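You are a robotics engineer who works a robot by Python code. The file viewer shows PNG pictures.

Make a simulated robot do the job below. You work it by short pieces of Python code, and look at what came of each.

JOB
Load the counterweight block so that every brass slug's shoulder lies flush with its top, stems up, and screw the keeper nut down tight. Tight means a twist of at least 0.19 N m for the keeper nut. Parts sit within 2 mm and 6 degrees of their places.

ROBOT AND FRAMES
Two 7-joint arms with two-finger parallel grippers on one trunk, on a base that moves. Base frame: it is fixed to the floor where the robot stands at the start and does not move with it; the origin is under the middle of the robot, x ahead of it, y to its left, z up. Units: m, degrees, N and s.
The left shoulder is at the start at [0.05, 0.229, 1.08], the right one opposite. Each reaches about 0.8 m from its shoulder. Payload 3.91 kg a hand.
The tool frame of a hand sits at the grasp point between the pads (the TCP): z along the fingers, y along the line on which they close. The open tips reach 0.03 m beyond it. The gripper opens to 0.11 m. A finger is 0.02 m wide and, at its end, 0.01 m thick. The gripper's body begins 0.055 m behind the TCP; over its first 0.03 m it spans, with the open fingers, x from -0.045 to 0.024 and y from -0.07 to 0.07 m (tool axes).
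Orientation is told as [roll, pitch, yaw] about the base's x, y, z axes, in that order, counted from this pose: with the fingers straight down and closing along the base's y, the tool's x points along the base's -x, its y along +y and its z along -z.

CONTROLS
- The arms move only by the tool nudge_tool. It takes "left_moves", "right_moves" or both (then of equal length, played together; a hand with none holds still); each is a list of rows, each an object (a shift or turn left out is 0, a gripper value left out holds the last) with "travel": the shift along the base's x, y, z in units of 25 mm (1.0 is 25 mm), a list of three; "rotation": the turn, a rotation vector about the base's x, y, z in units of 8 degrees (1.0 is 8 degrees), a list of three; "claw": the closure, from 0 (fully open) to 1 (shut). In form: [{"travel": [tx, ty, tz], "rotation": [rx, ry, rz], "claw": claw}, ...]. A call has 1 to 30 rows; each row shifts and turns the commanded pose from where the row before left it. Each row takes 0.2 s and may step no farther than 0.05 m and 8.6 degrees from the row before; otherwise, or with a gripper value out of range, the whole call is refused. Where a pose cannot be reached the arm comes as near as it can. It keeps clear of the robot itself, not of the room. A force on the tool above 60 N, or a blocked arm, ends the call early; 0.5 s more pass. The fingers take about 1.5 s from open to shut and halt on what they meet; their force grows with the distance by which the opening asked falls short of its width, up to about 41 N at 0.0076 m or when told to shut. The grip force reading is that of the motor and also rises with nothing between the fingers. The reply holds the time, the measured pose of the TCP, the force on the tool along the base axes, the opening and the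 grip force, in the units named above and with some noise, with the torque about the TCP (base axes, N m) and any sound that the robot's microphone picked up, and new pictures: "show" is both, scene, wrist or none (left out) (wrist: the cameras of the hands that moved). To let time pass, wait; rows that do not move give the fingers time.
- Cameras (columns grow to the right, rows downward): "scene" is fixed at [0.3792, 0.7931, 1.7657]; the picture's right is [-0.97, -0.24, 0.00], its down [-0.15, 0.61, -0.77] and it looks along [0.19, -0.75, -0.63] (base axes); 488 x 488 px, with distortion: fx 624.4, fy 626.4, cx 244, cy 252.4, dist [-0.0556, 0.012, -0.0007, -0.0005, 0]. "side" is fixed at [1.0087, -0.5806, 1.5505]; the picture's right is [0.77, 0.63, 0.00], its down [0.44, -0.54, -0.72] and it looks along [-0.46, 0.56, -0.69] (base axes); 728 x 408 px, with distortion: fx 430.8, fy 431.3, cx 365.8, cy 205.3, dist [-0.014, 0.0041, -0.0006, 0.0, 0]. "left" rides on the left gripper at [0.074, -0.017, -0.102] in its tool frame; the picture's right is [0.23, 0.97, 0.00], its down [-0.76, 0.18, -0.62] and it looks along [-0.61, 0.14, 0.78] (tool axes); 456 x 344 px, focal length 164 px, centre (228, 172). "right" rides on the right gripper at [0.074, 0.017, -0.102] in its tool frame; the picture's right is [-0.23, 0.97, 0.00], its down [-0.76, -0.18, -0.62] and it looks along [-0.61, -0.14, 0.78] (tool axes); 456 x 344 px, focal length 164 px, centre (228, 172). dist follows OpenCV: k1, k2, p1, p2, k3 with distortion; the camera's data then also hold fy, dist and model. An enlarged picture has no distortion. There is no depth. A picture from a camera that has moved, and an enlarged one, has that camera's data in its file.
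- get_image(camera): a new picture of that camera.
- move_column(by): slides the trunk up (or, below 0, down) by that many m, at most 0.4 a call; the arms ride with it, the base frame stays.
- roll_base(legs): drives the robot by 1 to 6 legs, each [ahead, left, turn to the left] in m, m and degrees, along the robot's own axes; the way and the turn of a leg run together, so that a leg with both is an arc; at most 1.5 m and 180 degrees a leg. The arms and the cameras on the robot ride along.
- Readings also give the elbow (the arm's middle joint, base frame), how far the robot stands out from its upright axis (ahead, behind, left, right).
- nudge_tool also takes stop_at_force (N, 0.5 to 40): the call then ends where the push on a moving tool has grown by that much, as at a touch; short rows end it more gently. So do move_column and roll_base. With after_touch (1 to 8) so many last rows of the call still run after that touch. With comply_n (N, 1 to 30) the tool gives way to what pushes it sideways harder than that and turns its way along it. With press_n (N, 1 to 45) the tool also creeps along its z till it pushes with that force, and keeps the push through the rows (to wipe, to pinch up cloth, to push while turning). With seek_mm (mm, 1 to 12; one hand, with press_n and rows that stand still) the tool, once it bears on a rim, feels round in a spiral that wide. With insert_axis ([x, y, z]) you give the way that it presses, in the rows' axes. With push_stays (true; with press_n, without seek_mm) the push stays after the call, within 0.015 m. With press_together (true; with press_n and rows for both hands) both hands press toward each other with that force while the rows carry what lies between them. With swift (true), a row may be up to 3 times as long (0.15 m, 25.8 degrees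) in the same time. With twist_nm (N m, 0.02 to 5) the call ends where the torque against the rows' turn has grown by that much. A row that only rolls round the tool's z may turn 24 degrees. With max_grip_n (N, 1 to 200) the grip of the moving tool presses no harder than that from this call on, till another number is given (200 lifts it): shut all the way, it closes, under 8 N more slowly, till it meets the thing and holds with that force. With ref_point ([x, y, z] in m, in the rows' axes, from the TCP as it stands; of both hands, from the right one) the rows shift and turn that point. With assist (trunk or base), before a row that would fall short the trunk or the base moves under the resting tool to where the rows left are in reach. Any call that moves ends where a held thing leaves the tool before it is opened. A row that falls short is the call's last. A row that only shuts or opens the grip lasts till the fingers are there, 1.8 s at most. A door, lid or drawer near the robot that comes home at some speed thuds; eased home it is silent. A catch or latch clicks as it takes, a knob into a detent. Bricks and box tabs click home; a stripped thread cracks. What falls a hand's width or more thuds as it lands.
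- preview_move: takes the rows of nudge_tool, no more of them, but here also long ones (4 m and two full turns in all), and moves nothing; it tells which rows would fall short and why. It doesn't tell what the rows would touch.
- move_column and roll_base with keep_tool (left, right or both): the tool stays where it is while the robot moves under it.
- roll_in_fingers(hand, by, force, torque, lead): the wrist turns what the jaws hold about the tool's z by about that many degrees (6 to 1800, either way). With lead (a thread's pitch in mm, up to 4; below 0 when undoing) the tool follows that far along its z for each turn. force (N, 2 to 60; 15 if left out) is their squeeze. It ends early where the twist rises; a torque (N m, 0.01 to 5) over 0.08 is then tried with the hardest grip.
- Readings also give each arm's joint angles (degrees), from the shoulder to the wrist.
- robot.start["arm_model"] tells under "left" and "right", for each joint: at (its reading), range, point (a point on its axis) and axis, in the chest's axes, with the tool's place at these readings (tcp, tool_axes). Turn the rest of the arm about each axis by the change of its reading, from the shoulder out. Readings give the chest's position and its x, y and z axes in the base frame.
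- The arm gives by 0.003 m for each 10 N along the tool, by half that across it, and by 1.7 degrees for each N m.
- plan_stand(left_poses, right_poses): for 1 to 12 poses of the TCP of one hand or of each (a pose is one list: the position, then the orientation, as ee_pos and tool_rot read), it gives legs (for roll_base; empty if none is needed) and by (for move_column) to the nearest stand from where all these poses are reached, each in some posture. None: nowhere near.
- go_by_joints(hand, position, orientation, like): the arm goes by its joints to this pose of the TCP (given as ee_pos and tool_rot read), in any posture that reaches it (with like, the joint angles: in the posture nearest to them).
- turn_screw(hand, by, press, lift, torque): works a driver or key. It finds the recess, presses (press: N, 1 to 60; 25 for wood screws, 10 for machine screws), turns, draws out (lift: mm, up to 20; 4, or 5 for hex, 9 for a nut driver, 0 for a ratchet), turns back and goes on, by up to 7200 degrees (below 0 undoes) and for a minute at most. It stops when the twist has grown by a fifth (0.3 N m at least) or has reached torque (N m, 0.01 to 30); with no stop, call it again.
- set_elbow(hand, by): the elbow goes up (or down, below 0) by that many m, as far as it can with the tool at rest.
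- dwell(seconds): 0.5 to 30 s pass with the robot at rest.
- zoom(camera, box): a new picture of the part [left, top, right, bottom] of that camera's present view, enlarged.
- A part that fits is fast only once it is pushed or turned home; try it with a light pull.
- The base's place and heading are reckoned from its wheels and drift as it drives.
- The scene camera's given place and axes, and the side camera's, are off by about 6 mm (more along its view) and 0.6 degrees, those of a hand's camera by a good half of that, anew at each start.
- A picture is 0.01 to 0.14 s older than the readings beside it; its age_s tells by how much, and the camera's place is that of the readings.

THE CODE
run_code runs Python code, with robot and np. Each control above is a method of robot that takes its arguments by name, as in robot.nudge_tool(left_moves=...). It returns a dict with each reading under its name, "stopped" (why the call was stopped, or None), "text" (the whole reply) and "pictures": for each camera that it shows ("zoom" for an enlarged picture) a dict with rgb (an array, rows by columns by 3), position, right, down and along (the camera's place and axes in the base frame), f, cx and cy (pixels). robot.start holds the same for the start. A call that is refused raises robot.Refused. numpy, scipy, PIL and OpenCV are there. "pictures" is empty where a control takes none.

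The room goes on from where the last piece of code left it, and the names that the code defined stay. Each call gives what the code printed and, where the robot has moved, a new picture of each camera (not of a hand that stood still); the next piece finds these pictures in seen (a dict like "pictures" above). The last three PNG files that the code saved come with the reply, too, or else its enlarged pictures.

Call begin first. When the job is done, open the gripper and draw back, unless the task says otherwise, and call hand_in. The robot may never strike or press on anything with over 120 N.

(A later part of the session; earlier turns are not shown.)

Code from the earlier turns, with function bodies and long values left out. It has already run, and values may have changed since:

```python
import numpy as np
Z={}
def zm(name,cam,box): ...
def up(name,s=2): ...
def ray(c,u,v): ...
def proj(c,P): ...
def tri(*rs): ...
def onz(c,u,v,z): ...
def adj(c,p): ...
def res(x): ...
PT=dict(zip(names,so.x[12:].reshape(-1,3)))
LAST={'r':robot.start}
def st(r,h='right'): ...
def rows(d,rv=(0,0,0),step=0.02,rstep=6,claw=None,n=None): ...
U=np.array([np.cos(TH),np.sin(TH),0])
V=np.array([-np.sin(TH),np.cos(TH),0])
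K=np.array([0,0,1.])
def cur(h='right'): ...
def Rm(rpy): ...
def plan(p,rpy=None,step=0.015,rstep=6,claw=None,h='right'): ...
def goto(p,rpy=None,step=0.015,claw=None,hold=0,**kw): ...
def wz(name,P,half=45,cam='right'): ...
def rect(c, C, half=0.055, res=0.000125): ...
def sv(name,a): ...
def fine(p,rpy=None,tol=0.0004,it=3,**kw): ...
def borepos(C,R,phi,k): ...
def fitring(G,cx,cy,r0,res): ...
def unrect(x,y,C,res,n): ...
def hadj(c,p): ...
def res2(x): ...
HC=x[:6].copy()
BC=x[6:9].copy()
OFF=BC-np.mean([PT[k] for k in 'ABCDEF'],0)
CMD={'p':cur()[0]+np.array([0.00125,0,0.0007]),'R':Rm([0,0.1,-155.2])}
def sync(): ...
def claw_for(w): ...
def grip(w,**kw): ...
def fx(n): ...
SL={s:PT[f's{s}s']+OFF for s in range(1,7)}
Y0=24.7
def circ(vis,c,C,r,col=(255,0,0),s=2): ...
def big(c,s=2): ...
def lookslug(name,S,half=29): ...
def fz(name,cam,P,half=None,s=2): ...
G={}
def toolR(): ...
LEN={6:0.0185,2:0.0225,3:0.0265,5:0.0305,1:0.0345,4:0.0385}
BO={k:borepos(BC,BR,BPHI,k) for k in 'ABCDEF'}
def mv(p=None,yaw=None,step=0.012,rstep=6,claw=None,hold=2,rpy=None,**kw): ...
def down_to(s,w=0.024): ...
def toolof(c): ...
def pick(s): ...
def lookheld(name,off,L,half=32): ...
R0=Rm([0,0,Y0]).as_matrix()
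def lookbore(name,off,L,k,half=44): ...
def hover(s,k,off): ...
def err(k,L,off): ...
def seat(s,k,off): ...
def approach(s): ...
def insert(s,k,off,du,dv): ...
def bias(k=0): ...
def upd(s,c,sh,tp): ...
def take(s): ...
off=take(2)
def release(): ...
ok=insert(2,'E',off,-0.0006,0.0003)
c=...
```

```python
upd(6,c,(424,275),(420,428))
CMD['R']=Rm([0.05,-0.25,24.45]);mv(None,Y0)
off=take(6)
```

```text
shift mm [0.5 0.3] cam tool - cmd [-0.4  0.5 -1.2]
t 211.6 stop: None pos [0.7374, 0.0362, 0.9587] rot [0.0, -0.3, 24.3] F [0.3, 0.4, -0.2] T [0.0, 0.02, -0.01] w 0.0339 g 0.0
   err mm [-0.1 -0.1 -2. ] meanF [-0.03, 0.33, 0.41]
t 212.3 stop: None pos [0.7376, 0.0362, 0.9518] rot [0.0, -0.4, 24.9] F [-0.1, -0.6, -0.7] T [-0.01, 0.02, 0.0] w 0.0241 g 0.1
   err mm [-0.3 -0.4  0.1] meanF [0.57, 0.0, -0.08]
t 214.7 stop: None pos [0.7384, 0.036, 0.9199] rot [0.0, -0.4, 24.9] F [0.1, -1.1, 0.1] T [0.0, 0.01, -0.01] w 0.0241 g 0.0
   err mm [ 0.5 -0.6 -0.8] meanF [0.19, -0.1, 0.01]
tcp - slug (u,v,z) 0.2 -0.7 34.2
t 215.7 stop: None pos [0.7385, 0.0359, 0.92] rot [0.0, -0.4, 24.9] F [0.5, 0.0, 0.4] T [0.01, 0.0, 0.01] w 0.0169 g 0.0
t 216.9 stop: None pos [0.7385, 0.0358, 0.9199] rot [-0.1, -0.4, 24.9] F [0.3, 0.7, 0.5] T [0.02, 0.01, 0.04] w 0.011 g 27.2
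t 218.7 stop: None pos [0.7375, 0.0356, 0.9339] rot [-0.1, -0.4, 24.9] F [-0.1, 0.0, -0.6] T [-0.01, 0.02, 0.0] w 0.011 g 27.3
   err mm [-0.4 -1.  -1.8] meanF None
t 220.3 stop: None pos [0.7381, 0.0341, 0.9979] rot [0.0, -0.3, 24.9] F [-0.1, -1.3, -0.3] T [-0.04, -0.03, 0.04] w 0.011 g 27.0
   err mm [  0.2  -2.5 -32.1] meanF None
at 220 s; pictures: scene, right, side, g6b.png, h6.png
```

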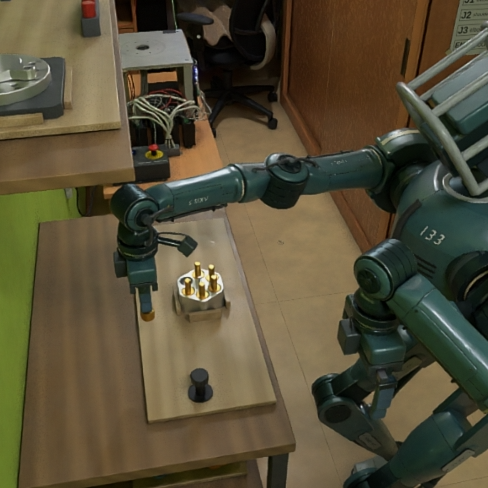

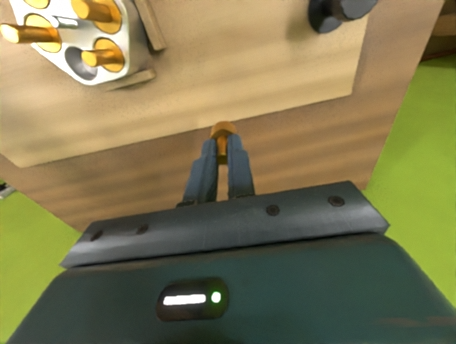

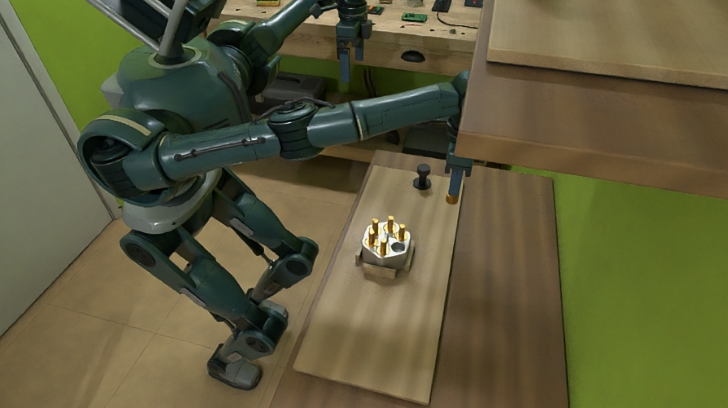

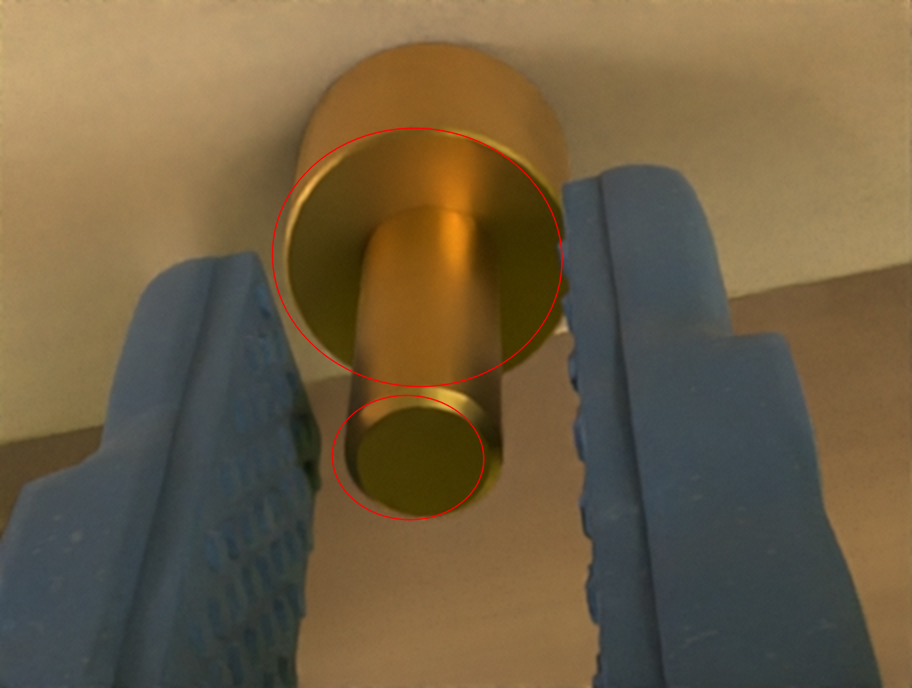

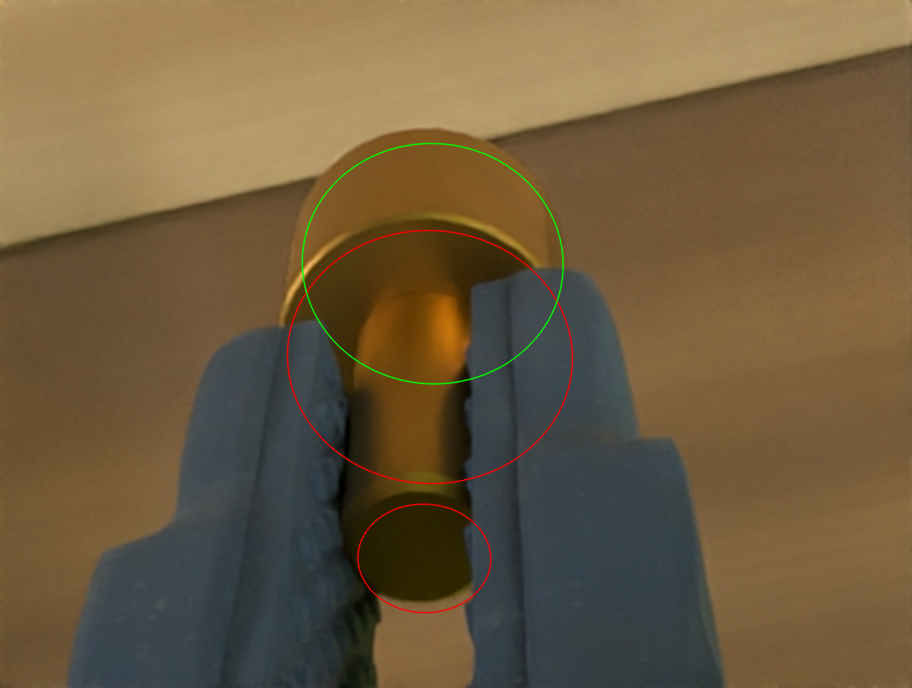

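```python
print(LAST['r']['text'])
r=st(robot.dwell(seconds=0.5))
```

```text
clock: 220.3
left_ee_pos: [0.3414, 0.1849, 1.0766]
left_tool_rot: [0.0, 0.0, 24.7]
left_wrist_force: [-0.4, 0.3, -1.1]
left_ft_torque: [-0.02, 0.01, -0.03]
left_grip_width: 0.11
left_grasp_force: 0.1
left_joint angles: [125.1, 68.4, -89.3, 122.0, -60.0, 110.5, -120.7]
left_elbow: [0.1039, 0.3291, 1.1532]
right_ee_pos: [0.7381, 0.0341, 0.9979]
right_tool_rot: [0.0, -0.3, 24.9]
right_wrist_force: [-0.1, -1.3, -0.3]
right_ft_torque: [-0.04, -0.03, 0.04]
right_grip_width: 0.011
right_grasp_force: 27.0
right_joint angles: [102.5, -14.5, -100.3, 11.2, -74.5, 99.0, -154.5]
right_elbow: [0.5354, -0.1793, 1.1348]
right hand out of reach, approached as far as the arm can: row 6 (row 6: the arm is stretched; short by 0.006 m and 0.0 degrees)
right joints allow a turn about the tool's z of: [330.0, -20.0]
trunk travel left (down, up): [-0.297, 0.206]
robot x, y, heading: [0.1705, -0.2052, 24.7]
stands out: [0.659, 0.295, 0.572, 0.295]
chest position: [0.1701, -0.2014, 1.0767]
chest axes: [[0.9089, 0.4169, -0.0001], [-0.4169, 0.9089, 0.0002], [0.0002, -0.0001, 1.0]]
t 220.8 stop: None pos [0.738, 0.0343, 0.9975] rot [-0.1, -0.3, 24.9] F [-0.6, 0.0, -1.1] T [-0.01, 0.0, -0.05] w 0.011 g 26.9
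at 221 s; pictures: scene, side
```

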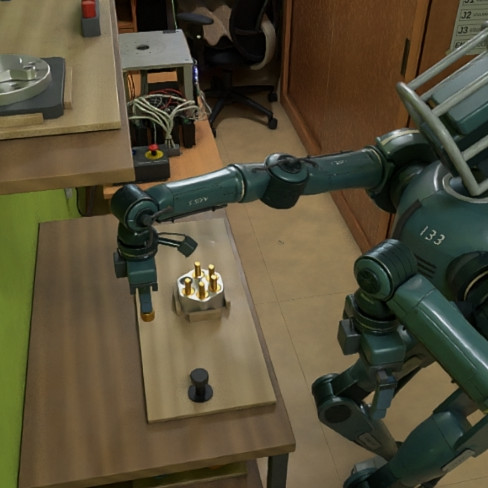

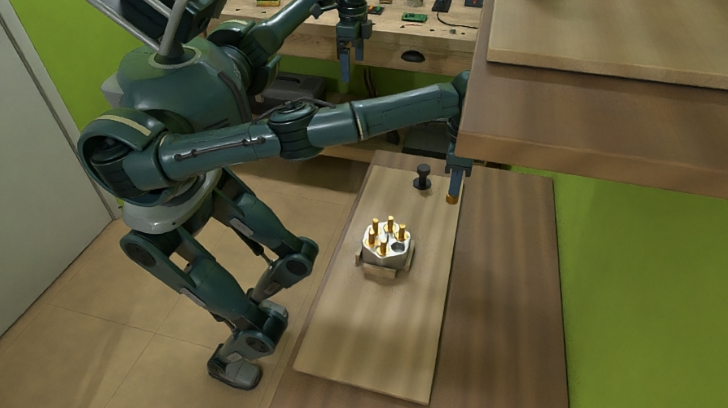

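```python
sync()
_mv=mv
def mv(*a,**k):
    r=_mv(*a,**k)
    if 'out of reach' in r['text']:
        print('OUT OF REACH');sync();raise RuntimeError('reach')
    return r
p=CMD['p']-0.03*U-0.03*V;p[2]=1.005
mv(p,Y0,step=0.008)
p[2]=1.03;mv(p,Y0,step=0.008)
off[:2]=[-0.001,-0.0005]
es=[]
for d in (0.012,0.012,0.012):
    mv(CMD['p']-d*V);es.append(cur()[0]-CMD['p'])
CMD['p']=CMD['p']+np.mean(es,0)-np.array([0,-0.0005,0.0002])
c=hover(6,'C',off)
fz('a_si','side',BC+K*0.01);
```

```text
t 222.4 stop: None pos [0.7206, -0.0044, 1.0061] rot [-0.1, 0.2, 24.4] F [-0.6, 0.4, -1.0] T [-0.03, 0.02, 0.0] w 0.011 g 27.2
   err mm [-2.7  1.1  1.1] meanF [-0.65, -0.17, -1.05]
t 223.7 stop: None pos [0.7209, -0.0062, 1.0304] rot [-0.1, 0.2, 24.4] F [0.4, 0.2, -0.8] T [-0.02, -0.02, -0.03] w 0.011 g 27.5
   err mm [-2.4 -0.7  0.4] meanF [-0.12, -0.7, -0.88]
t 224.5 stop: None pos [0.7249, -0.0146, 1.0316] rot [-0.1, 0.2, 24.4] F [0.0, -0.9, -0.2] T [0.03, -0.02, 0.01] w 0.011 g 27.4
   err mm [-3.4  1.8  1.6] meanF [-0.05, -0.07, -1.06]
t 225.1 stop: None pos [0.7309, -0.0264, 1.0311] rot [-0.1, 0.2, 24.4] F [-1.0, -0.4, -1.0] T [-0.03, 0.0, 0.02] w 0.011 g 27.2
   err mm [-2.4  0.9  1.1] meanF [0.0, -0.47, -1.44]
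t 225.9 stop: None pos [0.7358, -0.0382, 1.0309] rot [-0.1, 0.2, 24.4] F [0.3, 0.2, -0.7] T [0.05, 0.01, 0.0] w 0.011 g 27.3
   err mm [-2.5 -0.   0.9] meanF [0.1, -0.29, -0.97]
t 227.5 stop: None pos [0.7137, -0.1122, 1.0318] rot [-0.1, 0.2, 24.4] F [-0.1, 0.6, -1.6] T [-0.02, 0.0, -0.02] w 0.011 g 27.2
   err mm [ 1.7 -0.1  1.8] meanF None
t 230.2 stop: None pos [0.7128, -0.1144, 0.978] rot [-0.1, 0.2, 24.4] F [-0.6, -0.2, -0.5] T [0.01, -0.01, 0.01] w 0.011 g 27.2
   err mm [ 0.8 -2.3  0.6] meanF [-0.07, -0.21, -0.81]
t 232.4 stop: None pos [0.7132, -0.1134, 0.9682] rot [-0.1, 0.2, 24.4] F [0.4, -0.1, -0.6] T [-0.03, -0.02, 0.02] w 0.011 g 26.8
   err mm [ 1.2 -1.3 -0.2] meanF [0.13, -0.01, -1.24]
picture: bottom - bore (u,v,z) mm 0.6 -1.0 4.4
at 232 s; pictures: scene, right, side, i6.png, a_si.png
```

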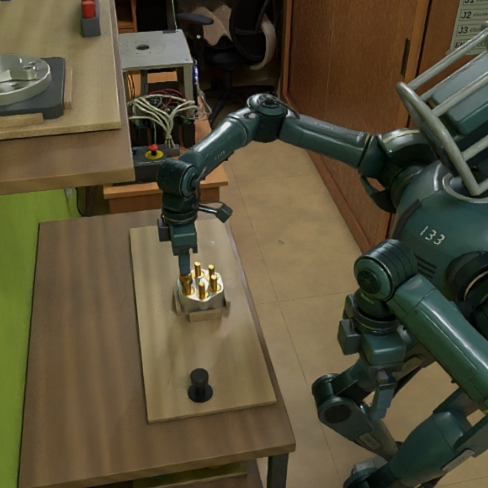

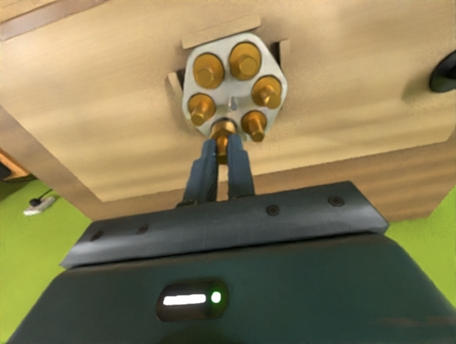

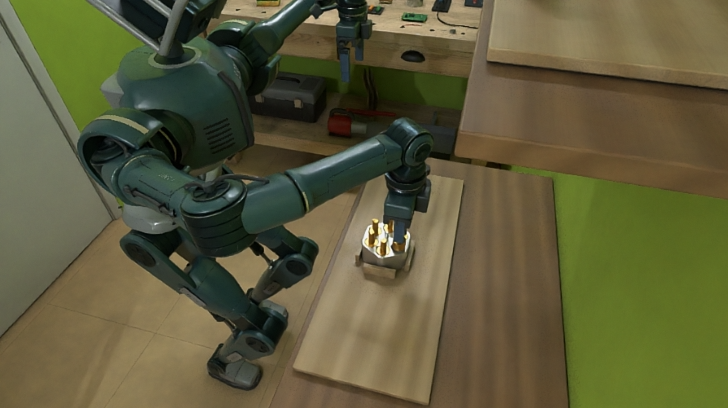

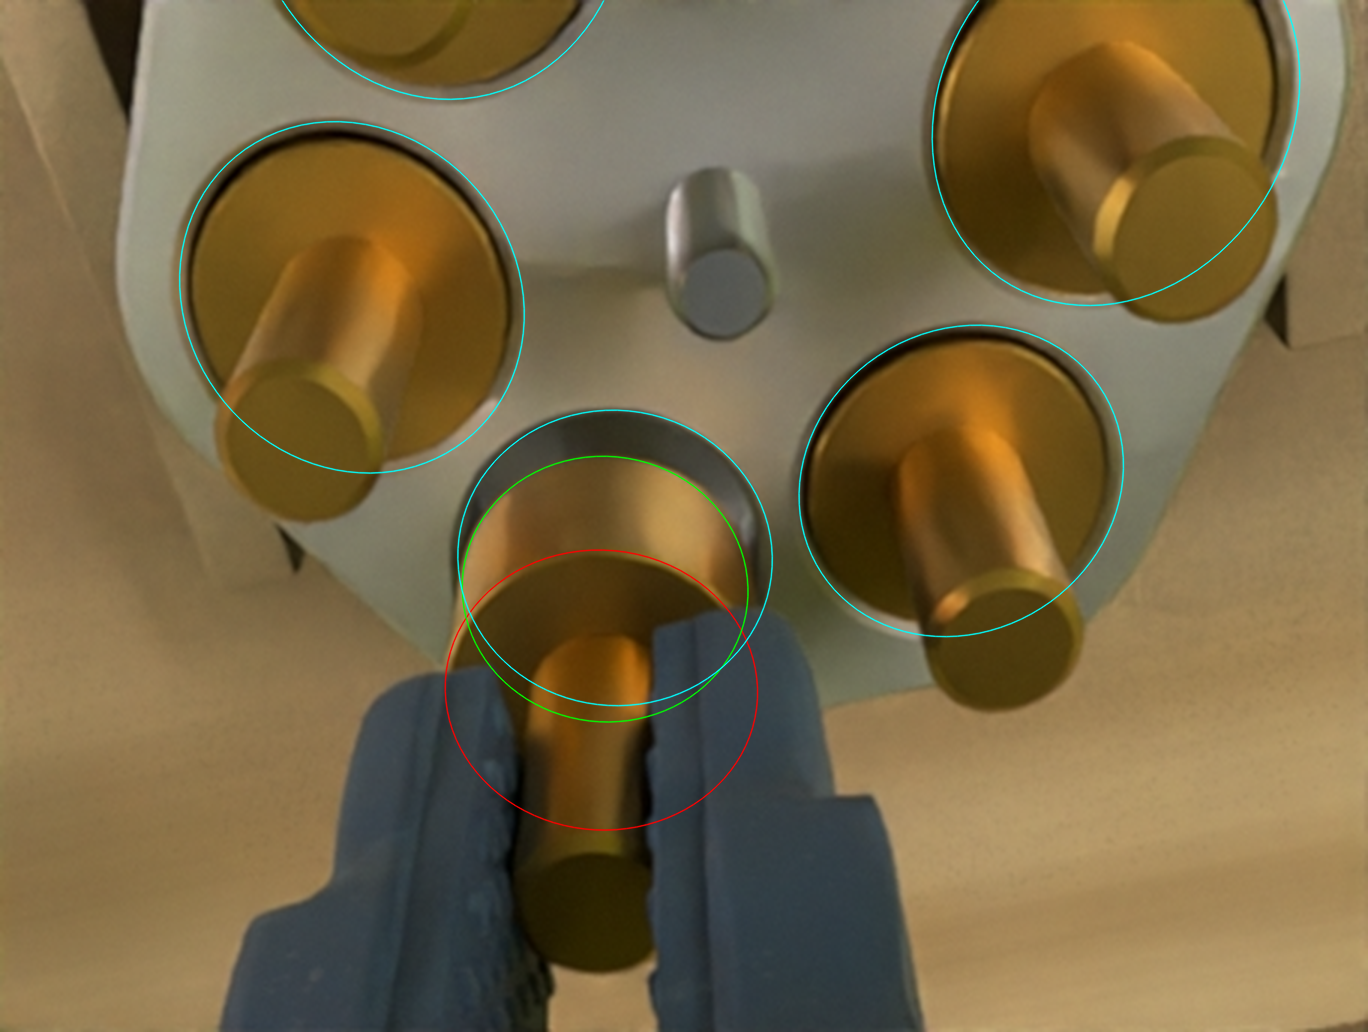

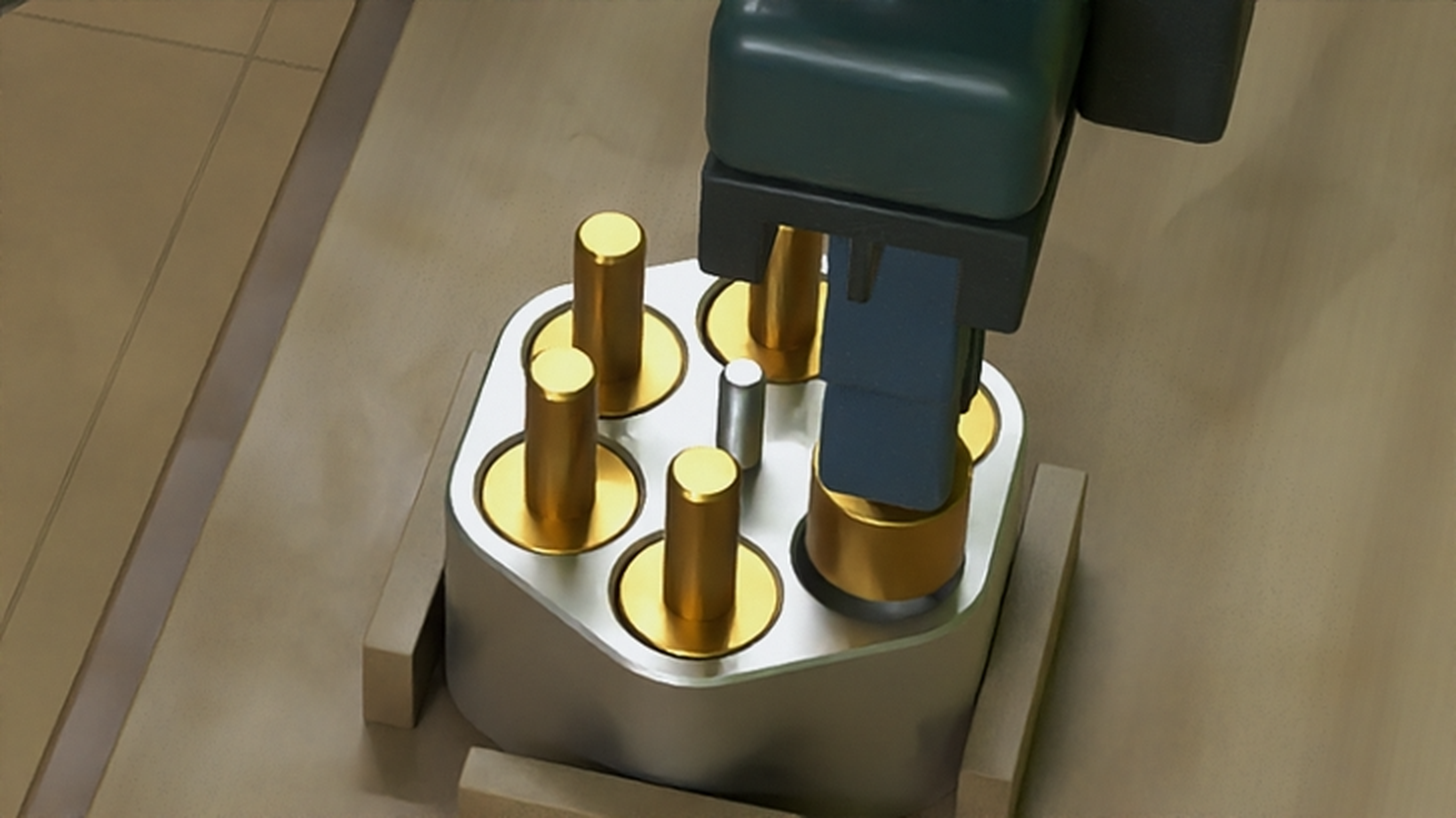

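```python
ok=insert(6,'C',off,-0.0009,0.0007);print(ok, CMD['p']+R0@off-BO['C'])
if ok:
    release()
    p=BC+0.04*U;p[2]=1.03
    mv(p,Y0,claw=claw_for(0.06))
    c=wz('all',BC+K*0.01,half=50);up('all')
    fz('a_sc','scene',BC+K*0.01);fz('a_si','side',BC+K*0.01);
```

```text
t 233.4 stop: None pos [0.7128, -0.1143, 0.9681] rot [-0.1, 0.2, 24.4] F [0.1, -0.8, -0.8] T [0.06, 0.01, -0.01] w 0.011 g 26.7
   err mm [ 1.9 -2.5  0.7] meanF [-0.08, 0.11, -1.25]
   bottom - bore (u,v,z) mm -0.4 -2.4 2.7  shoulder over top 21.2
t 236.0 stop: None pos [0.7123, -0.1134, 0.9593] rot [-0.1, 0.2, 24.4] F [-0.1, 0.3, -1.5] T [0.01, -0.05, 0.02] w 0.011 g 26.9
   err mm [ 1.4 -1.6  0.9] meanF [-0.29, -0.17, -1.14]
   bottom - bore (u,v,z) mm -0.5 -1.4 -6.1  shoulder over top 12.4
t 237.6 stop: None pos [0.7115, -0.1123, 0.9509] rot [-0.1, 0.2, 24.4] F [0.1, -0.8, -0.7] T [0.03, 0.0, -0.03] w 0.011 g 27.1
   err mm [ 0.6 -0.4  1. ] meanF [0.21, -0.05, -1.0]
   bottom - bore (u,v,z) mm -0.8 -0.0 -14.5  shoulder over top 4.0
t 240.4 stop: None pos [0.7106, -0.1123, 0.9456] rot [-0.1, 0.1, 24.4] F [-0.2, 0.2, 2.4] T [0.01, -0.03, -0.02] w 0.011 g 27.5
   err mm [-0.3 -0.4  2.2] meanF [0.16, -0.53, 2.18]
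   bottom - bore (u,v,z) mm -1.5 0.3 -19.8  shoulder over top -1.3
t 240.9 stop: None pos [0.7106, -0.1123, 0.9456] rot [-0.1, 0.1, 24.4] F [0.9, -0.3, 2.1] T [0.03, -0.07, -0.02] w 0.011 g 27.3
[0.13, -0.12, 2.78]
False [-0.00115366  0.00023438 -0.0035    ]
at 241 s; pictures: scene, right, side
```

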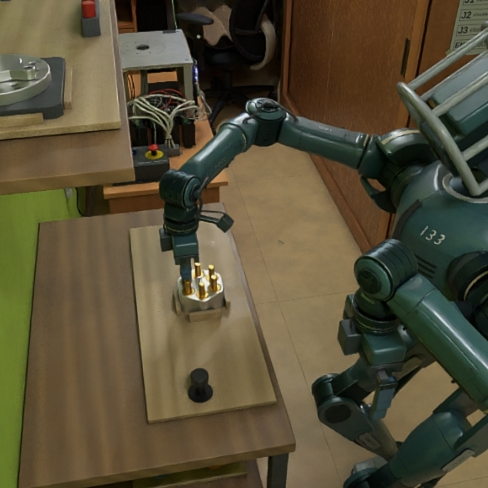

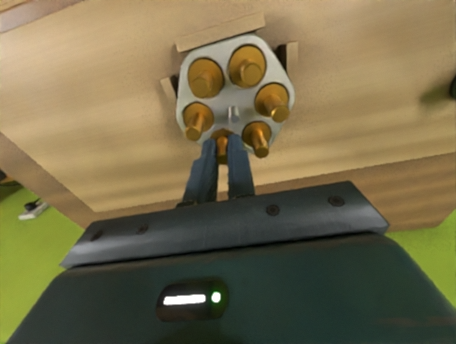

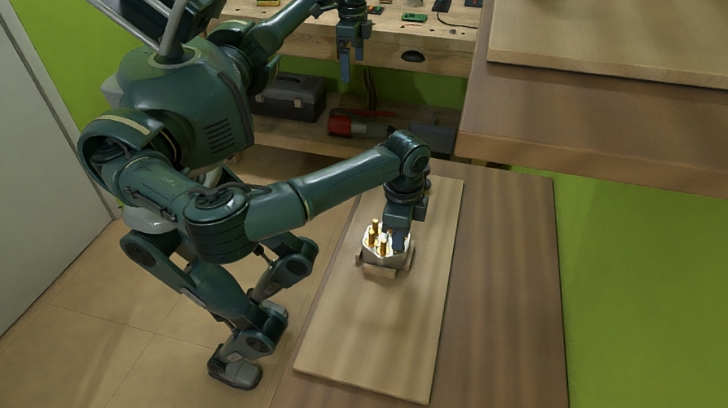

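```python
mv(CMD['p']+K*0.0008)
release()
p=BC+0.04*U;p[2]=1.03
mv(p,Y0,claw=claw_for(0.06))
c=wz('all',BC+K*0.01,half=50);up('all')
fz('a_sc','scene',BC+K*0.01);fz('a_si','side',BC+K*0.01);
NT=PT['nt']+OFF;NF=PT['nf']+OFF
q=NT.copy();q[2]=1.0
m=plan(q,[0,0,Y0])+rows([0,0,-0.07],n=4)
print(robot.preview_move(right_moves=m)['text'])
```

```text
t 241.6 stop: None pos [0.7106, -0.1123, 0.9456] rot [-0.1, 0.1, 24.4] F [-0.2, 0.1, 3.2] T [0.01, -0.01, 0.0] w 0.011 g 26.7
   err mm [-0.3 -0.4  1.4] meanF [0.49, -0.13, 2.31]
t 242.6 stop: None pos [0.712, -0.1127, 0.9444] rot [-0.1, 0.1, 24.4] F [-0.7, 0.0, -0.3] T [-0.02, 0.0, 0.0] w 0.0172 g 0.0
t 244.9 stop: None pos [0.7124, -0.1133, 0.9793] rot [-0.1, 0.1, 24.4] F [0.6, -0.4, 0.0] T [0.0, 0.01, 0.02] w 0.0172 g 0.1
   err mm [ 1.5 -1.4  0.1] meanF None
t 245.9 stop: None pos [0.712, -0.1126, 1.0069] rot [-0.1, 0.1, 24.4] F [0.1, -0.3, 0.4] T [0.02, 0.0, 0.01] w 0.0172 g 0.0
   err mm [ 1.1 -0.7  1.9] meanF None
t 247.0 stop: None pos [0.7175, -0.0953, 1.0304] rot [-0.1, 0.2, 24.4] F [0.3, 0.8, -0.5] T [-0.02, 0.0, 0.03] w 0.0601 g 0.0
   err mm [ 0.8 -1.6  0.4] meanF [0.05, -0.08, 0.2]
every row is in reach
at 247 s; pictures: scene, right, side, all.png, a_sc.png, a_si.png
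```

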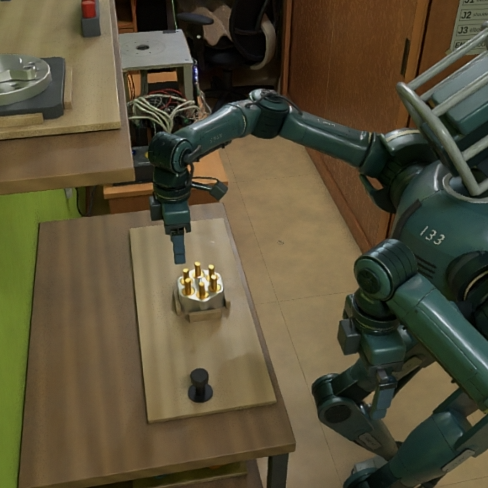

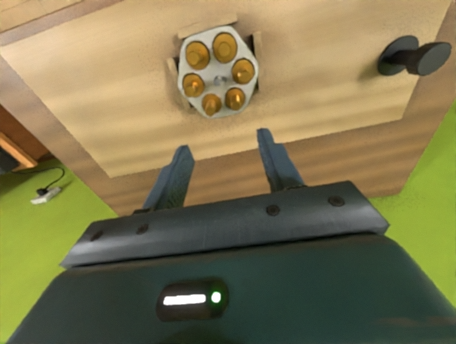

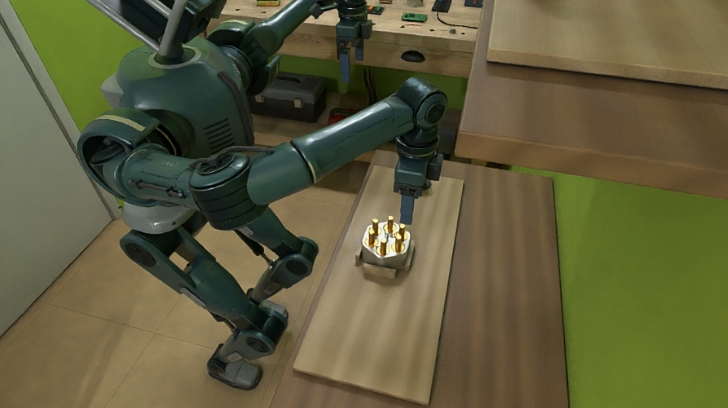

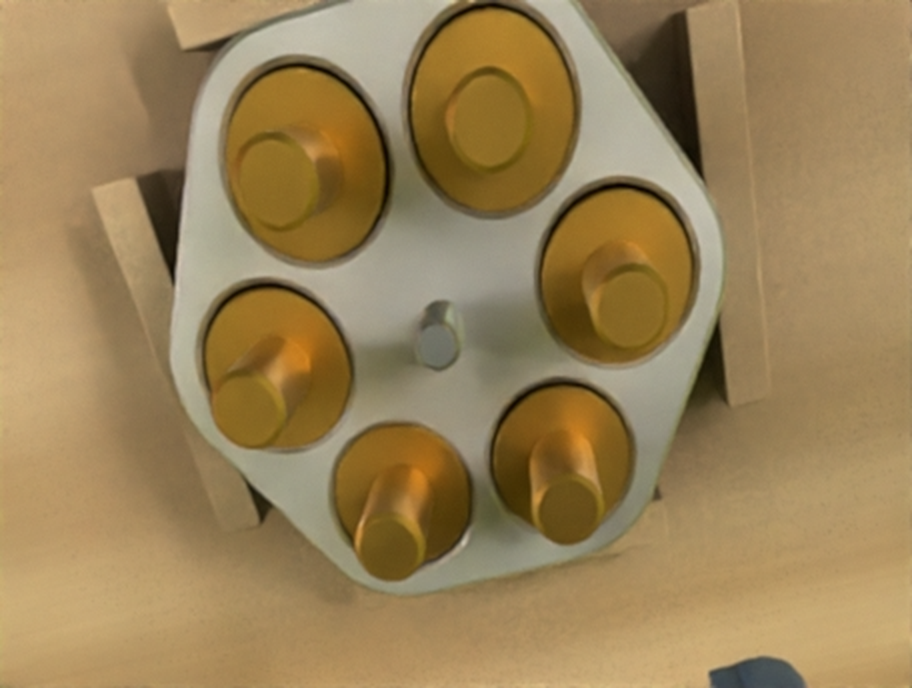

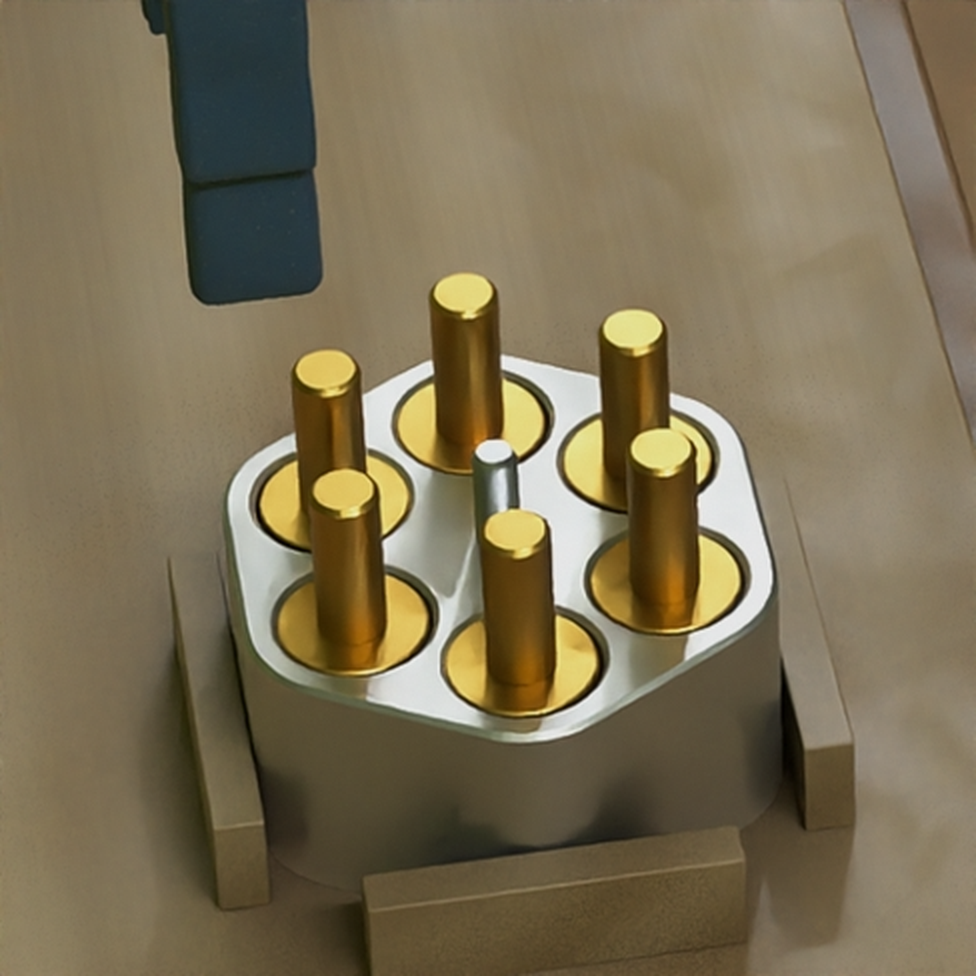

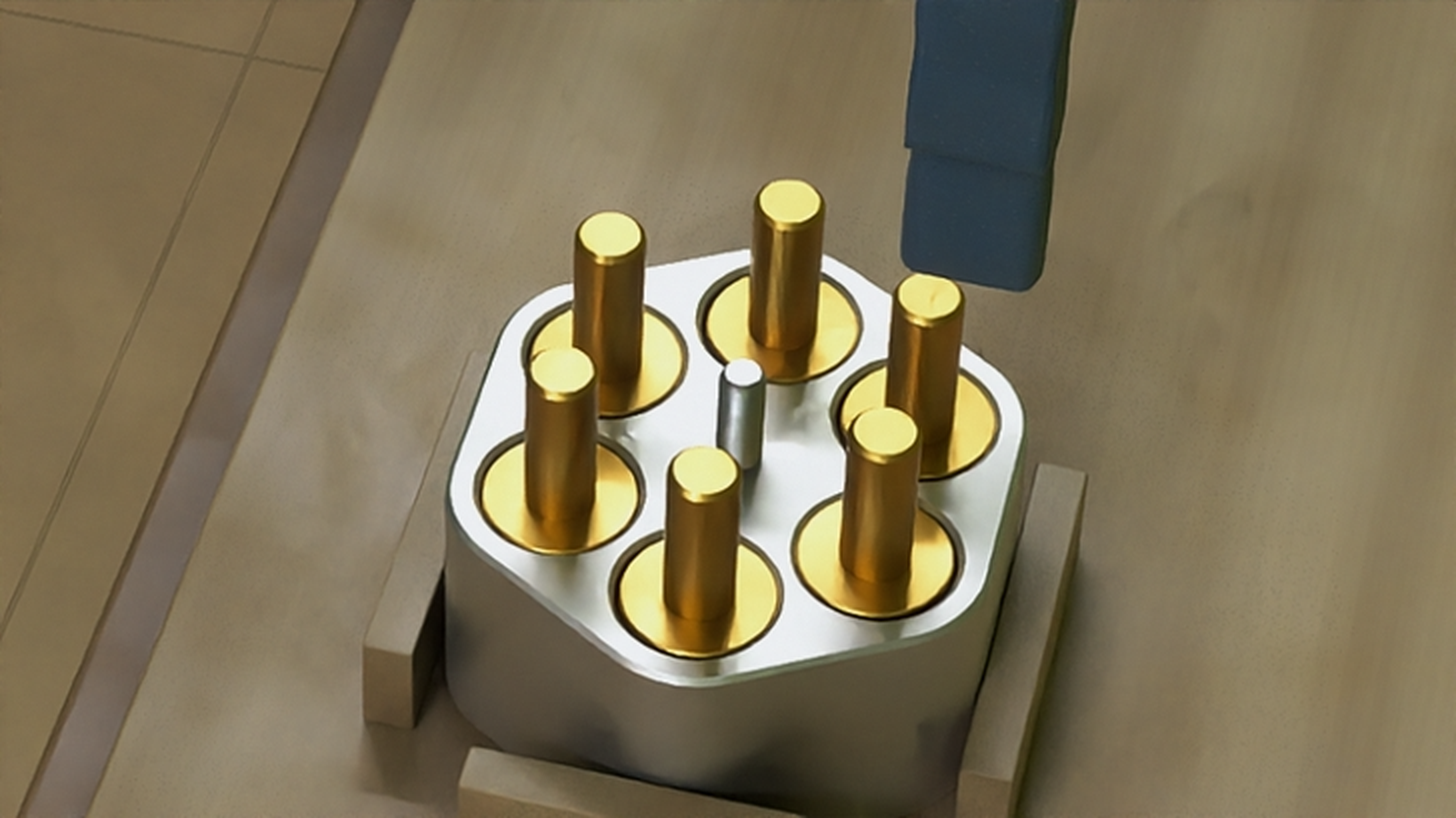

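```python
c=fx('nut_sc')
print('flange dia',np.linalg.norm(onz(c,338/2,575/2,NF[2])-onz(c,637/2,555/2,NF[2])),'knob dia',np.linalg.norm(onz(c,366/2,365/2,NT[2]-0.001)-onz(c,585/2,355/2,NT[2]-0.001)))
c=fx('nut_si');vis=big(c)
for z,r_ in ((NT[2],0.0155),(NT[2]-0.016,0.0155),(NF[2],0.022),(0.8673,0.022)):
    circ(vis,c,np.array([NT[0],NT[1],z]),r_)
sv('nutm',vis[150:600,480:900])
q=NT.copy();q[2]=1.0
mv(q,Y0,step=0.015,claw=claw_for(0.055))
q[2]=0.975
r=mv(q,step=0.008,hold=3);print(r['right_joint angles'])
def looknut(name,C,half=40,s=2):
    z=wz(name,C-K*0.015,half=half);c=hadj(z,HC);vis=big(c,s)
    circ(vis,c,C,0.0155,s=s);circ(vis,c,C-K*0.048,0.022,(0,255,0),s=s);sv(name,vis);return c
c=looknut('n1',NT);print(NT,toolof(Z['n1'])[0])
```

```text
flange dia 0.04454467082944218 knob dia 0.031738338964322446
t 250.8 stop: None pos [0.6139, 0.1189, 1.0] rot [-0.1, 0.2, 24.5] F [-0.1, 0.6, -0.3] T [0.0, 0.01, -0.02] w 0.0551 g 0.1
   err mm [-0.7 -1.7  0. ] meanF [0.15, 0.21, -0.22]
t 252.2 stop: None pos [0.6155, 0.1187, 0.975] rot [-0.1, 0.1, 24.4] F [-0.4, 0.2, -0.4] T [0.0, -0.02, 0.04] w 0.0551 g 0.1
   err mm [ 0.9 -1.9  0. ] meanF [0.1, 0.11, 0.08]
[102.1, -19.2, -96.0, 30.5, -75.6, 94.9, -130.1]
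[0.61458505 0.12057134 0.91768828] [0.61439676 0.12016229 0.97656988]
at 252 s; pictures: scene, right, side, nutm.png, n1.png
```

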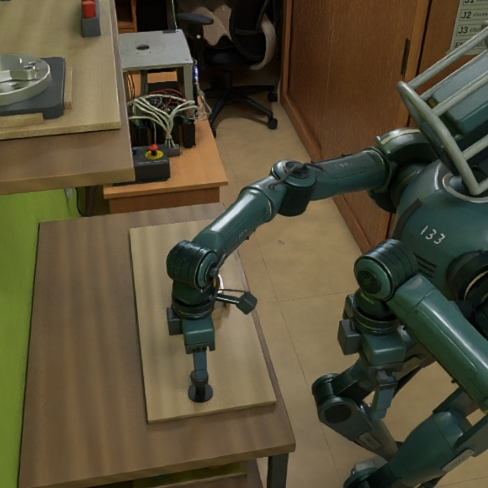

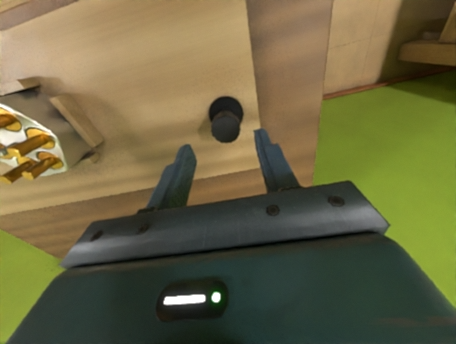

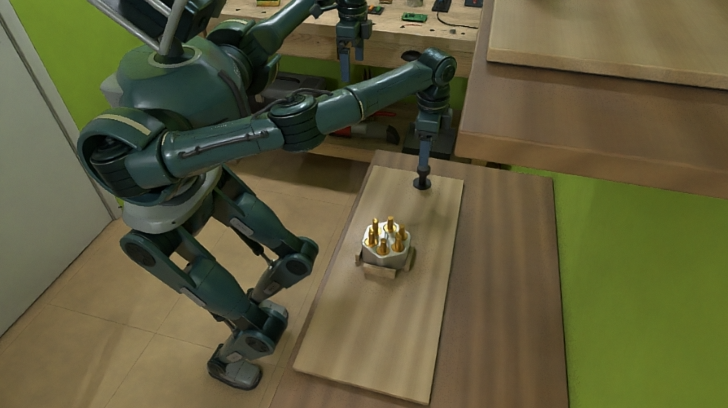

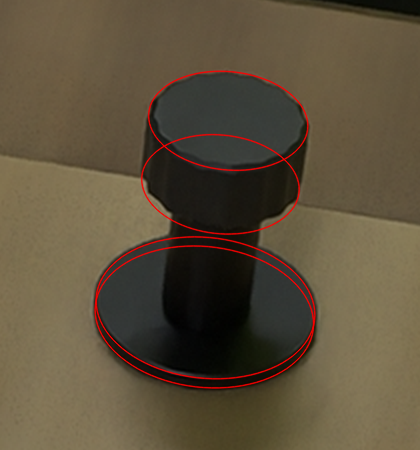

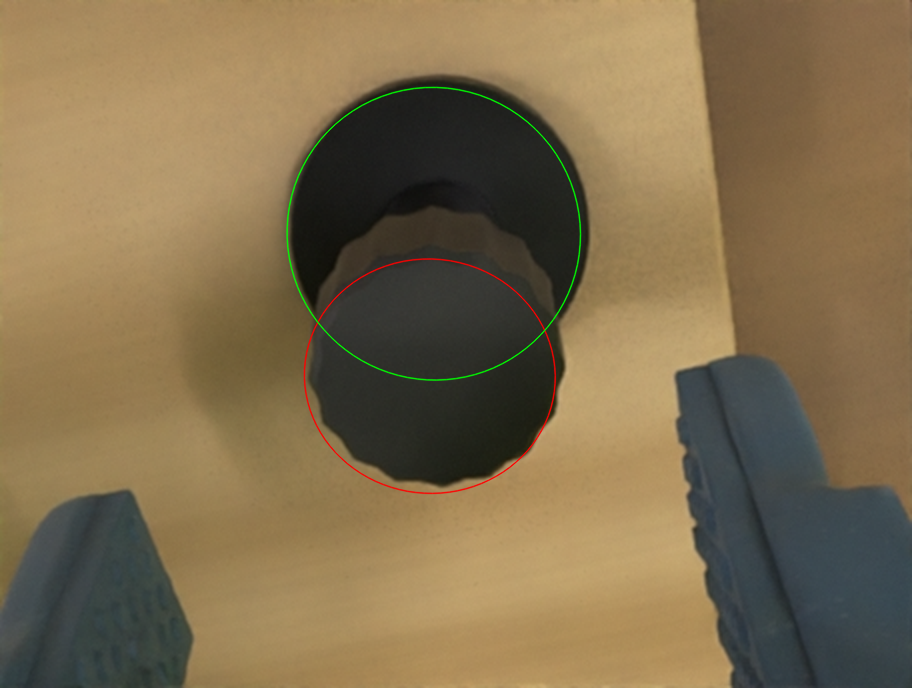

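```python
T,R=toolof(Z['n1']);a=onz(c,436/2,368/2,NT[2]+0.0008);b=onz(c,440/2,227/2,NT[2]-0.048+0.0008)
print((a-T)@U,(a-T)@V,(b-T)@U,(b-T)@V)
NC=NT.copy();NC[:2]=CMD['p'][:2]+((a+b)/2-T)[:2]
q=NC.copy();q[2]=0.955;mv(q,step=0.006,claw=claw_for(0.044))
q[2]=0.9318;r=mv(q,step=0.004,stop_at_force=5,hold=3)
def lookN(name,off,half=44,s=3):
    z=wz(name,cur()[0]-K*0.03,half=half);T,R=toolof(z);C=T+R@off
    c=hadj(z,HC);vis=big(c,s)
    circ(vis,c,C,0.0158,s=s);circ(vis,c,C-R@K*0.048,0.0223,(0,255,0),s=s);sv(name,np.clip((vis/255.)**0.6*255,0,255).astype(np.uint8));return c
c=lookN('n2',np.array([0,0,NT[2]-0.9318]))
fz('n_si','side',NT-K*0.01);fz('n_sc','scene',NT-K*0.01);
```

```text
-0.0017218626444843372 0.0015526380652716302 -0.002091954906466046 0.0018011032884489963
t 253.5 stop: None pos [0.6131, 0.1204, 0.9553] rot [-0.1, 0.1, 24.4] F [0.4, -0.1, -0.2] T [0.0, 0.02, 0.01] w 0.044 g 0.1
   err mm [ 0.9 -0.9  0.3] meanF [0.22, -0.02, -0.02]
t 255.5 stop: None pos [0.613, 0.1205, 0.9324] rot [-0.1, 0.1, 24.4] F [-0.6, 0.4, 0.2] T [-0.03, -0.01, 0.0] w 0.044 g 0.0
   err mm [ 0.8 -0.8  0.6] meanF [0.37, -0.09, 0.02]
at 256 s; pictures: scene, right, side, n2.png, n_si.png, n_sc.png
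```

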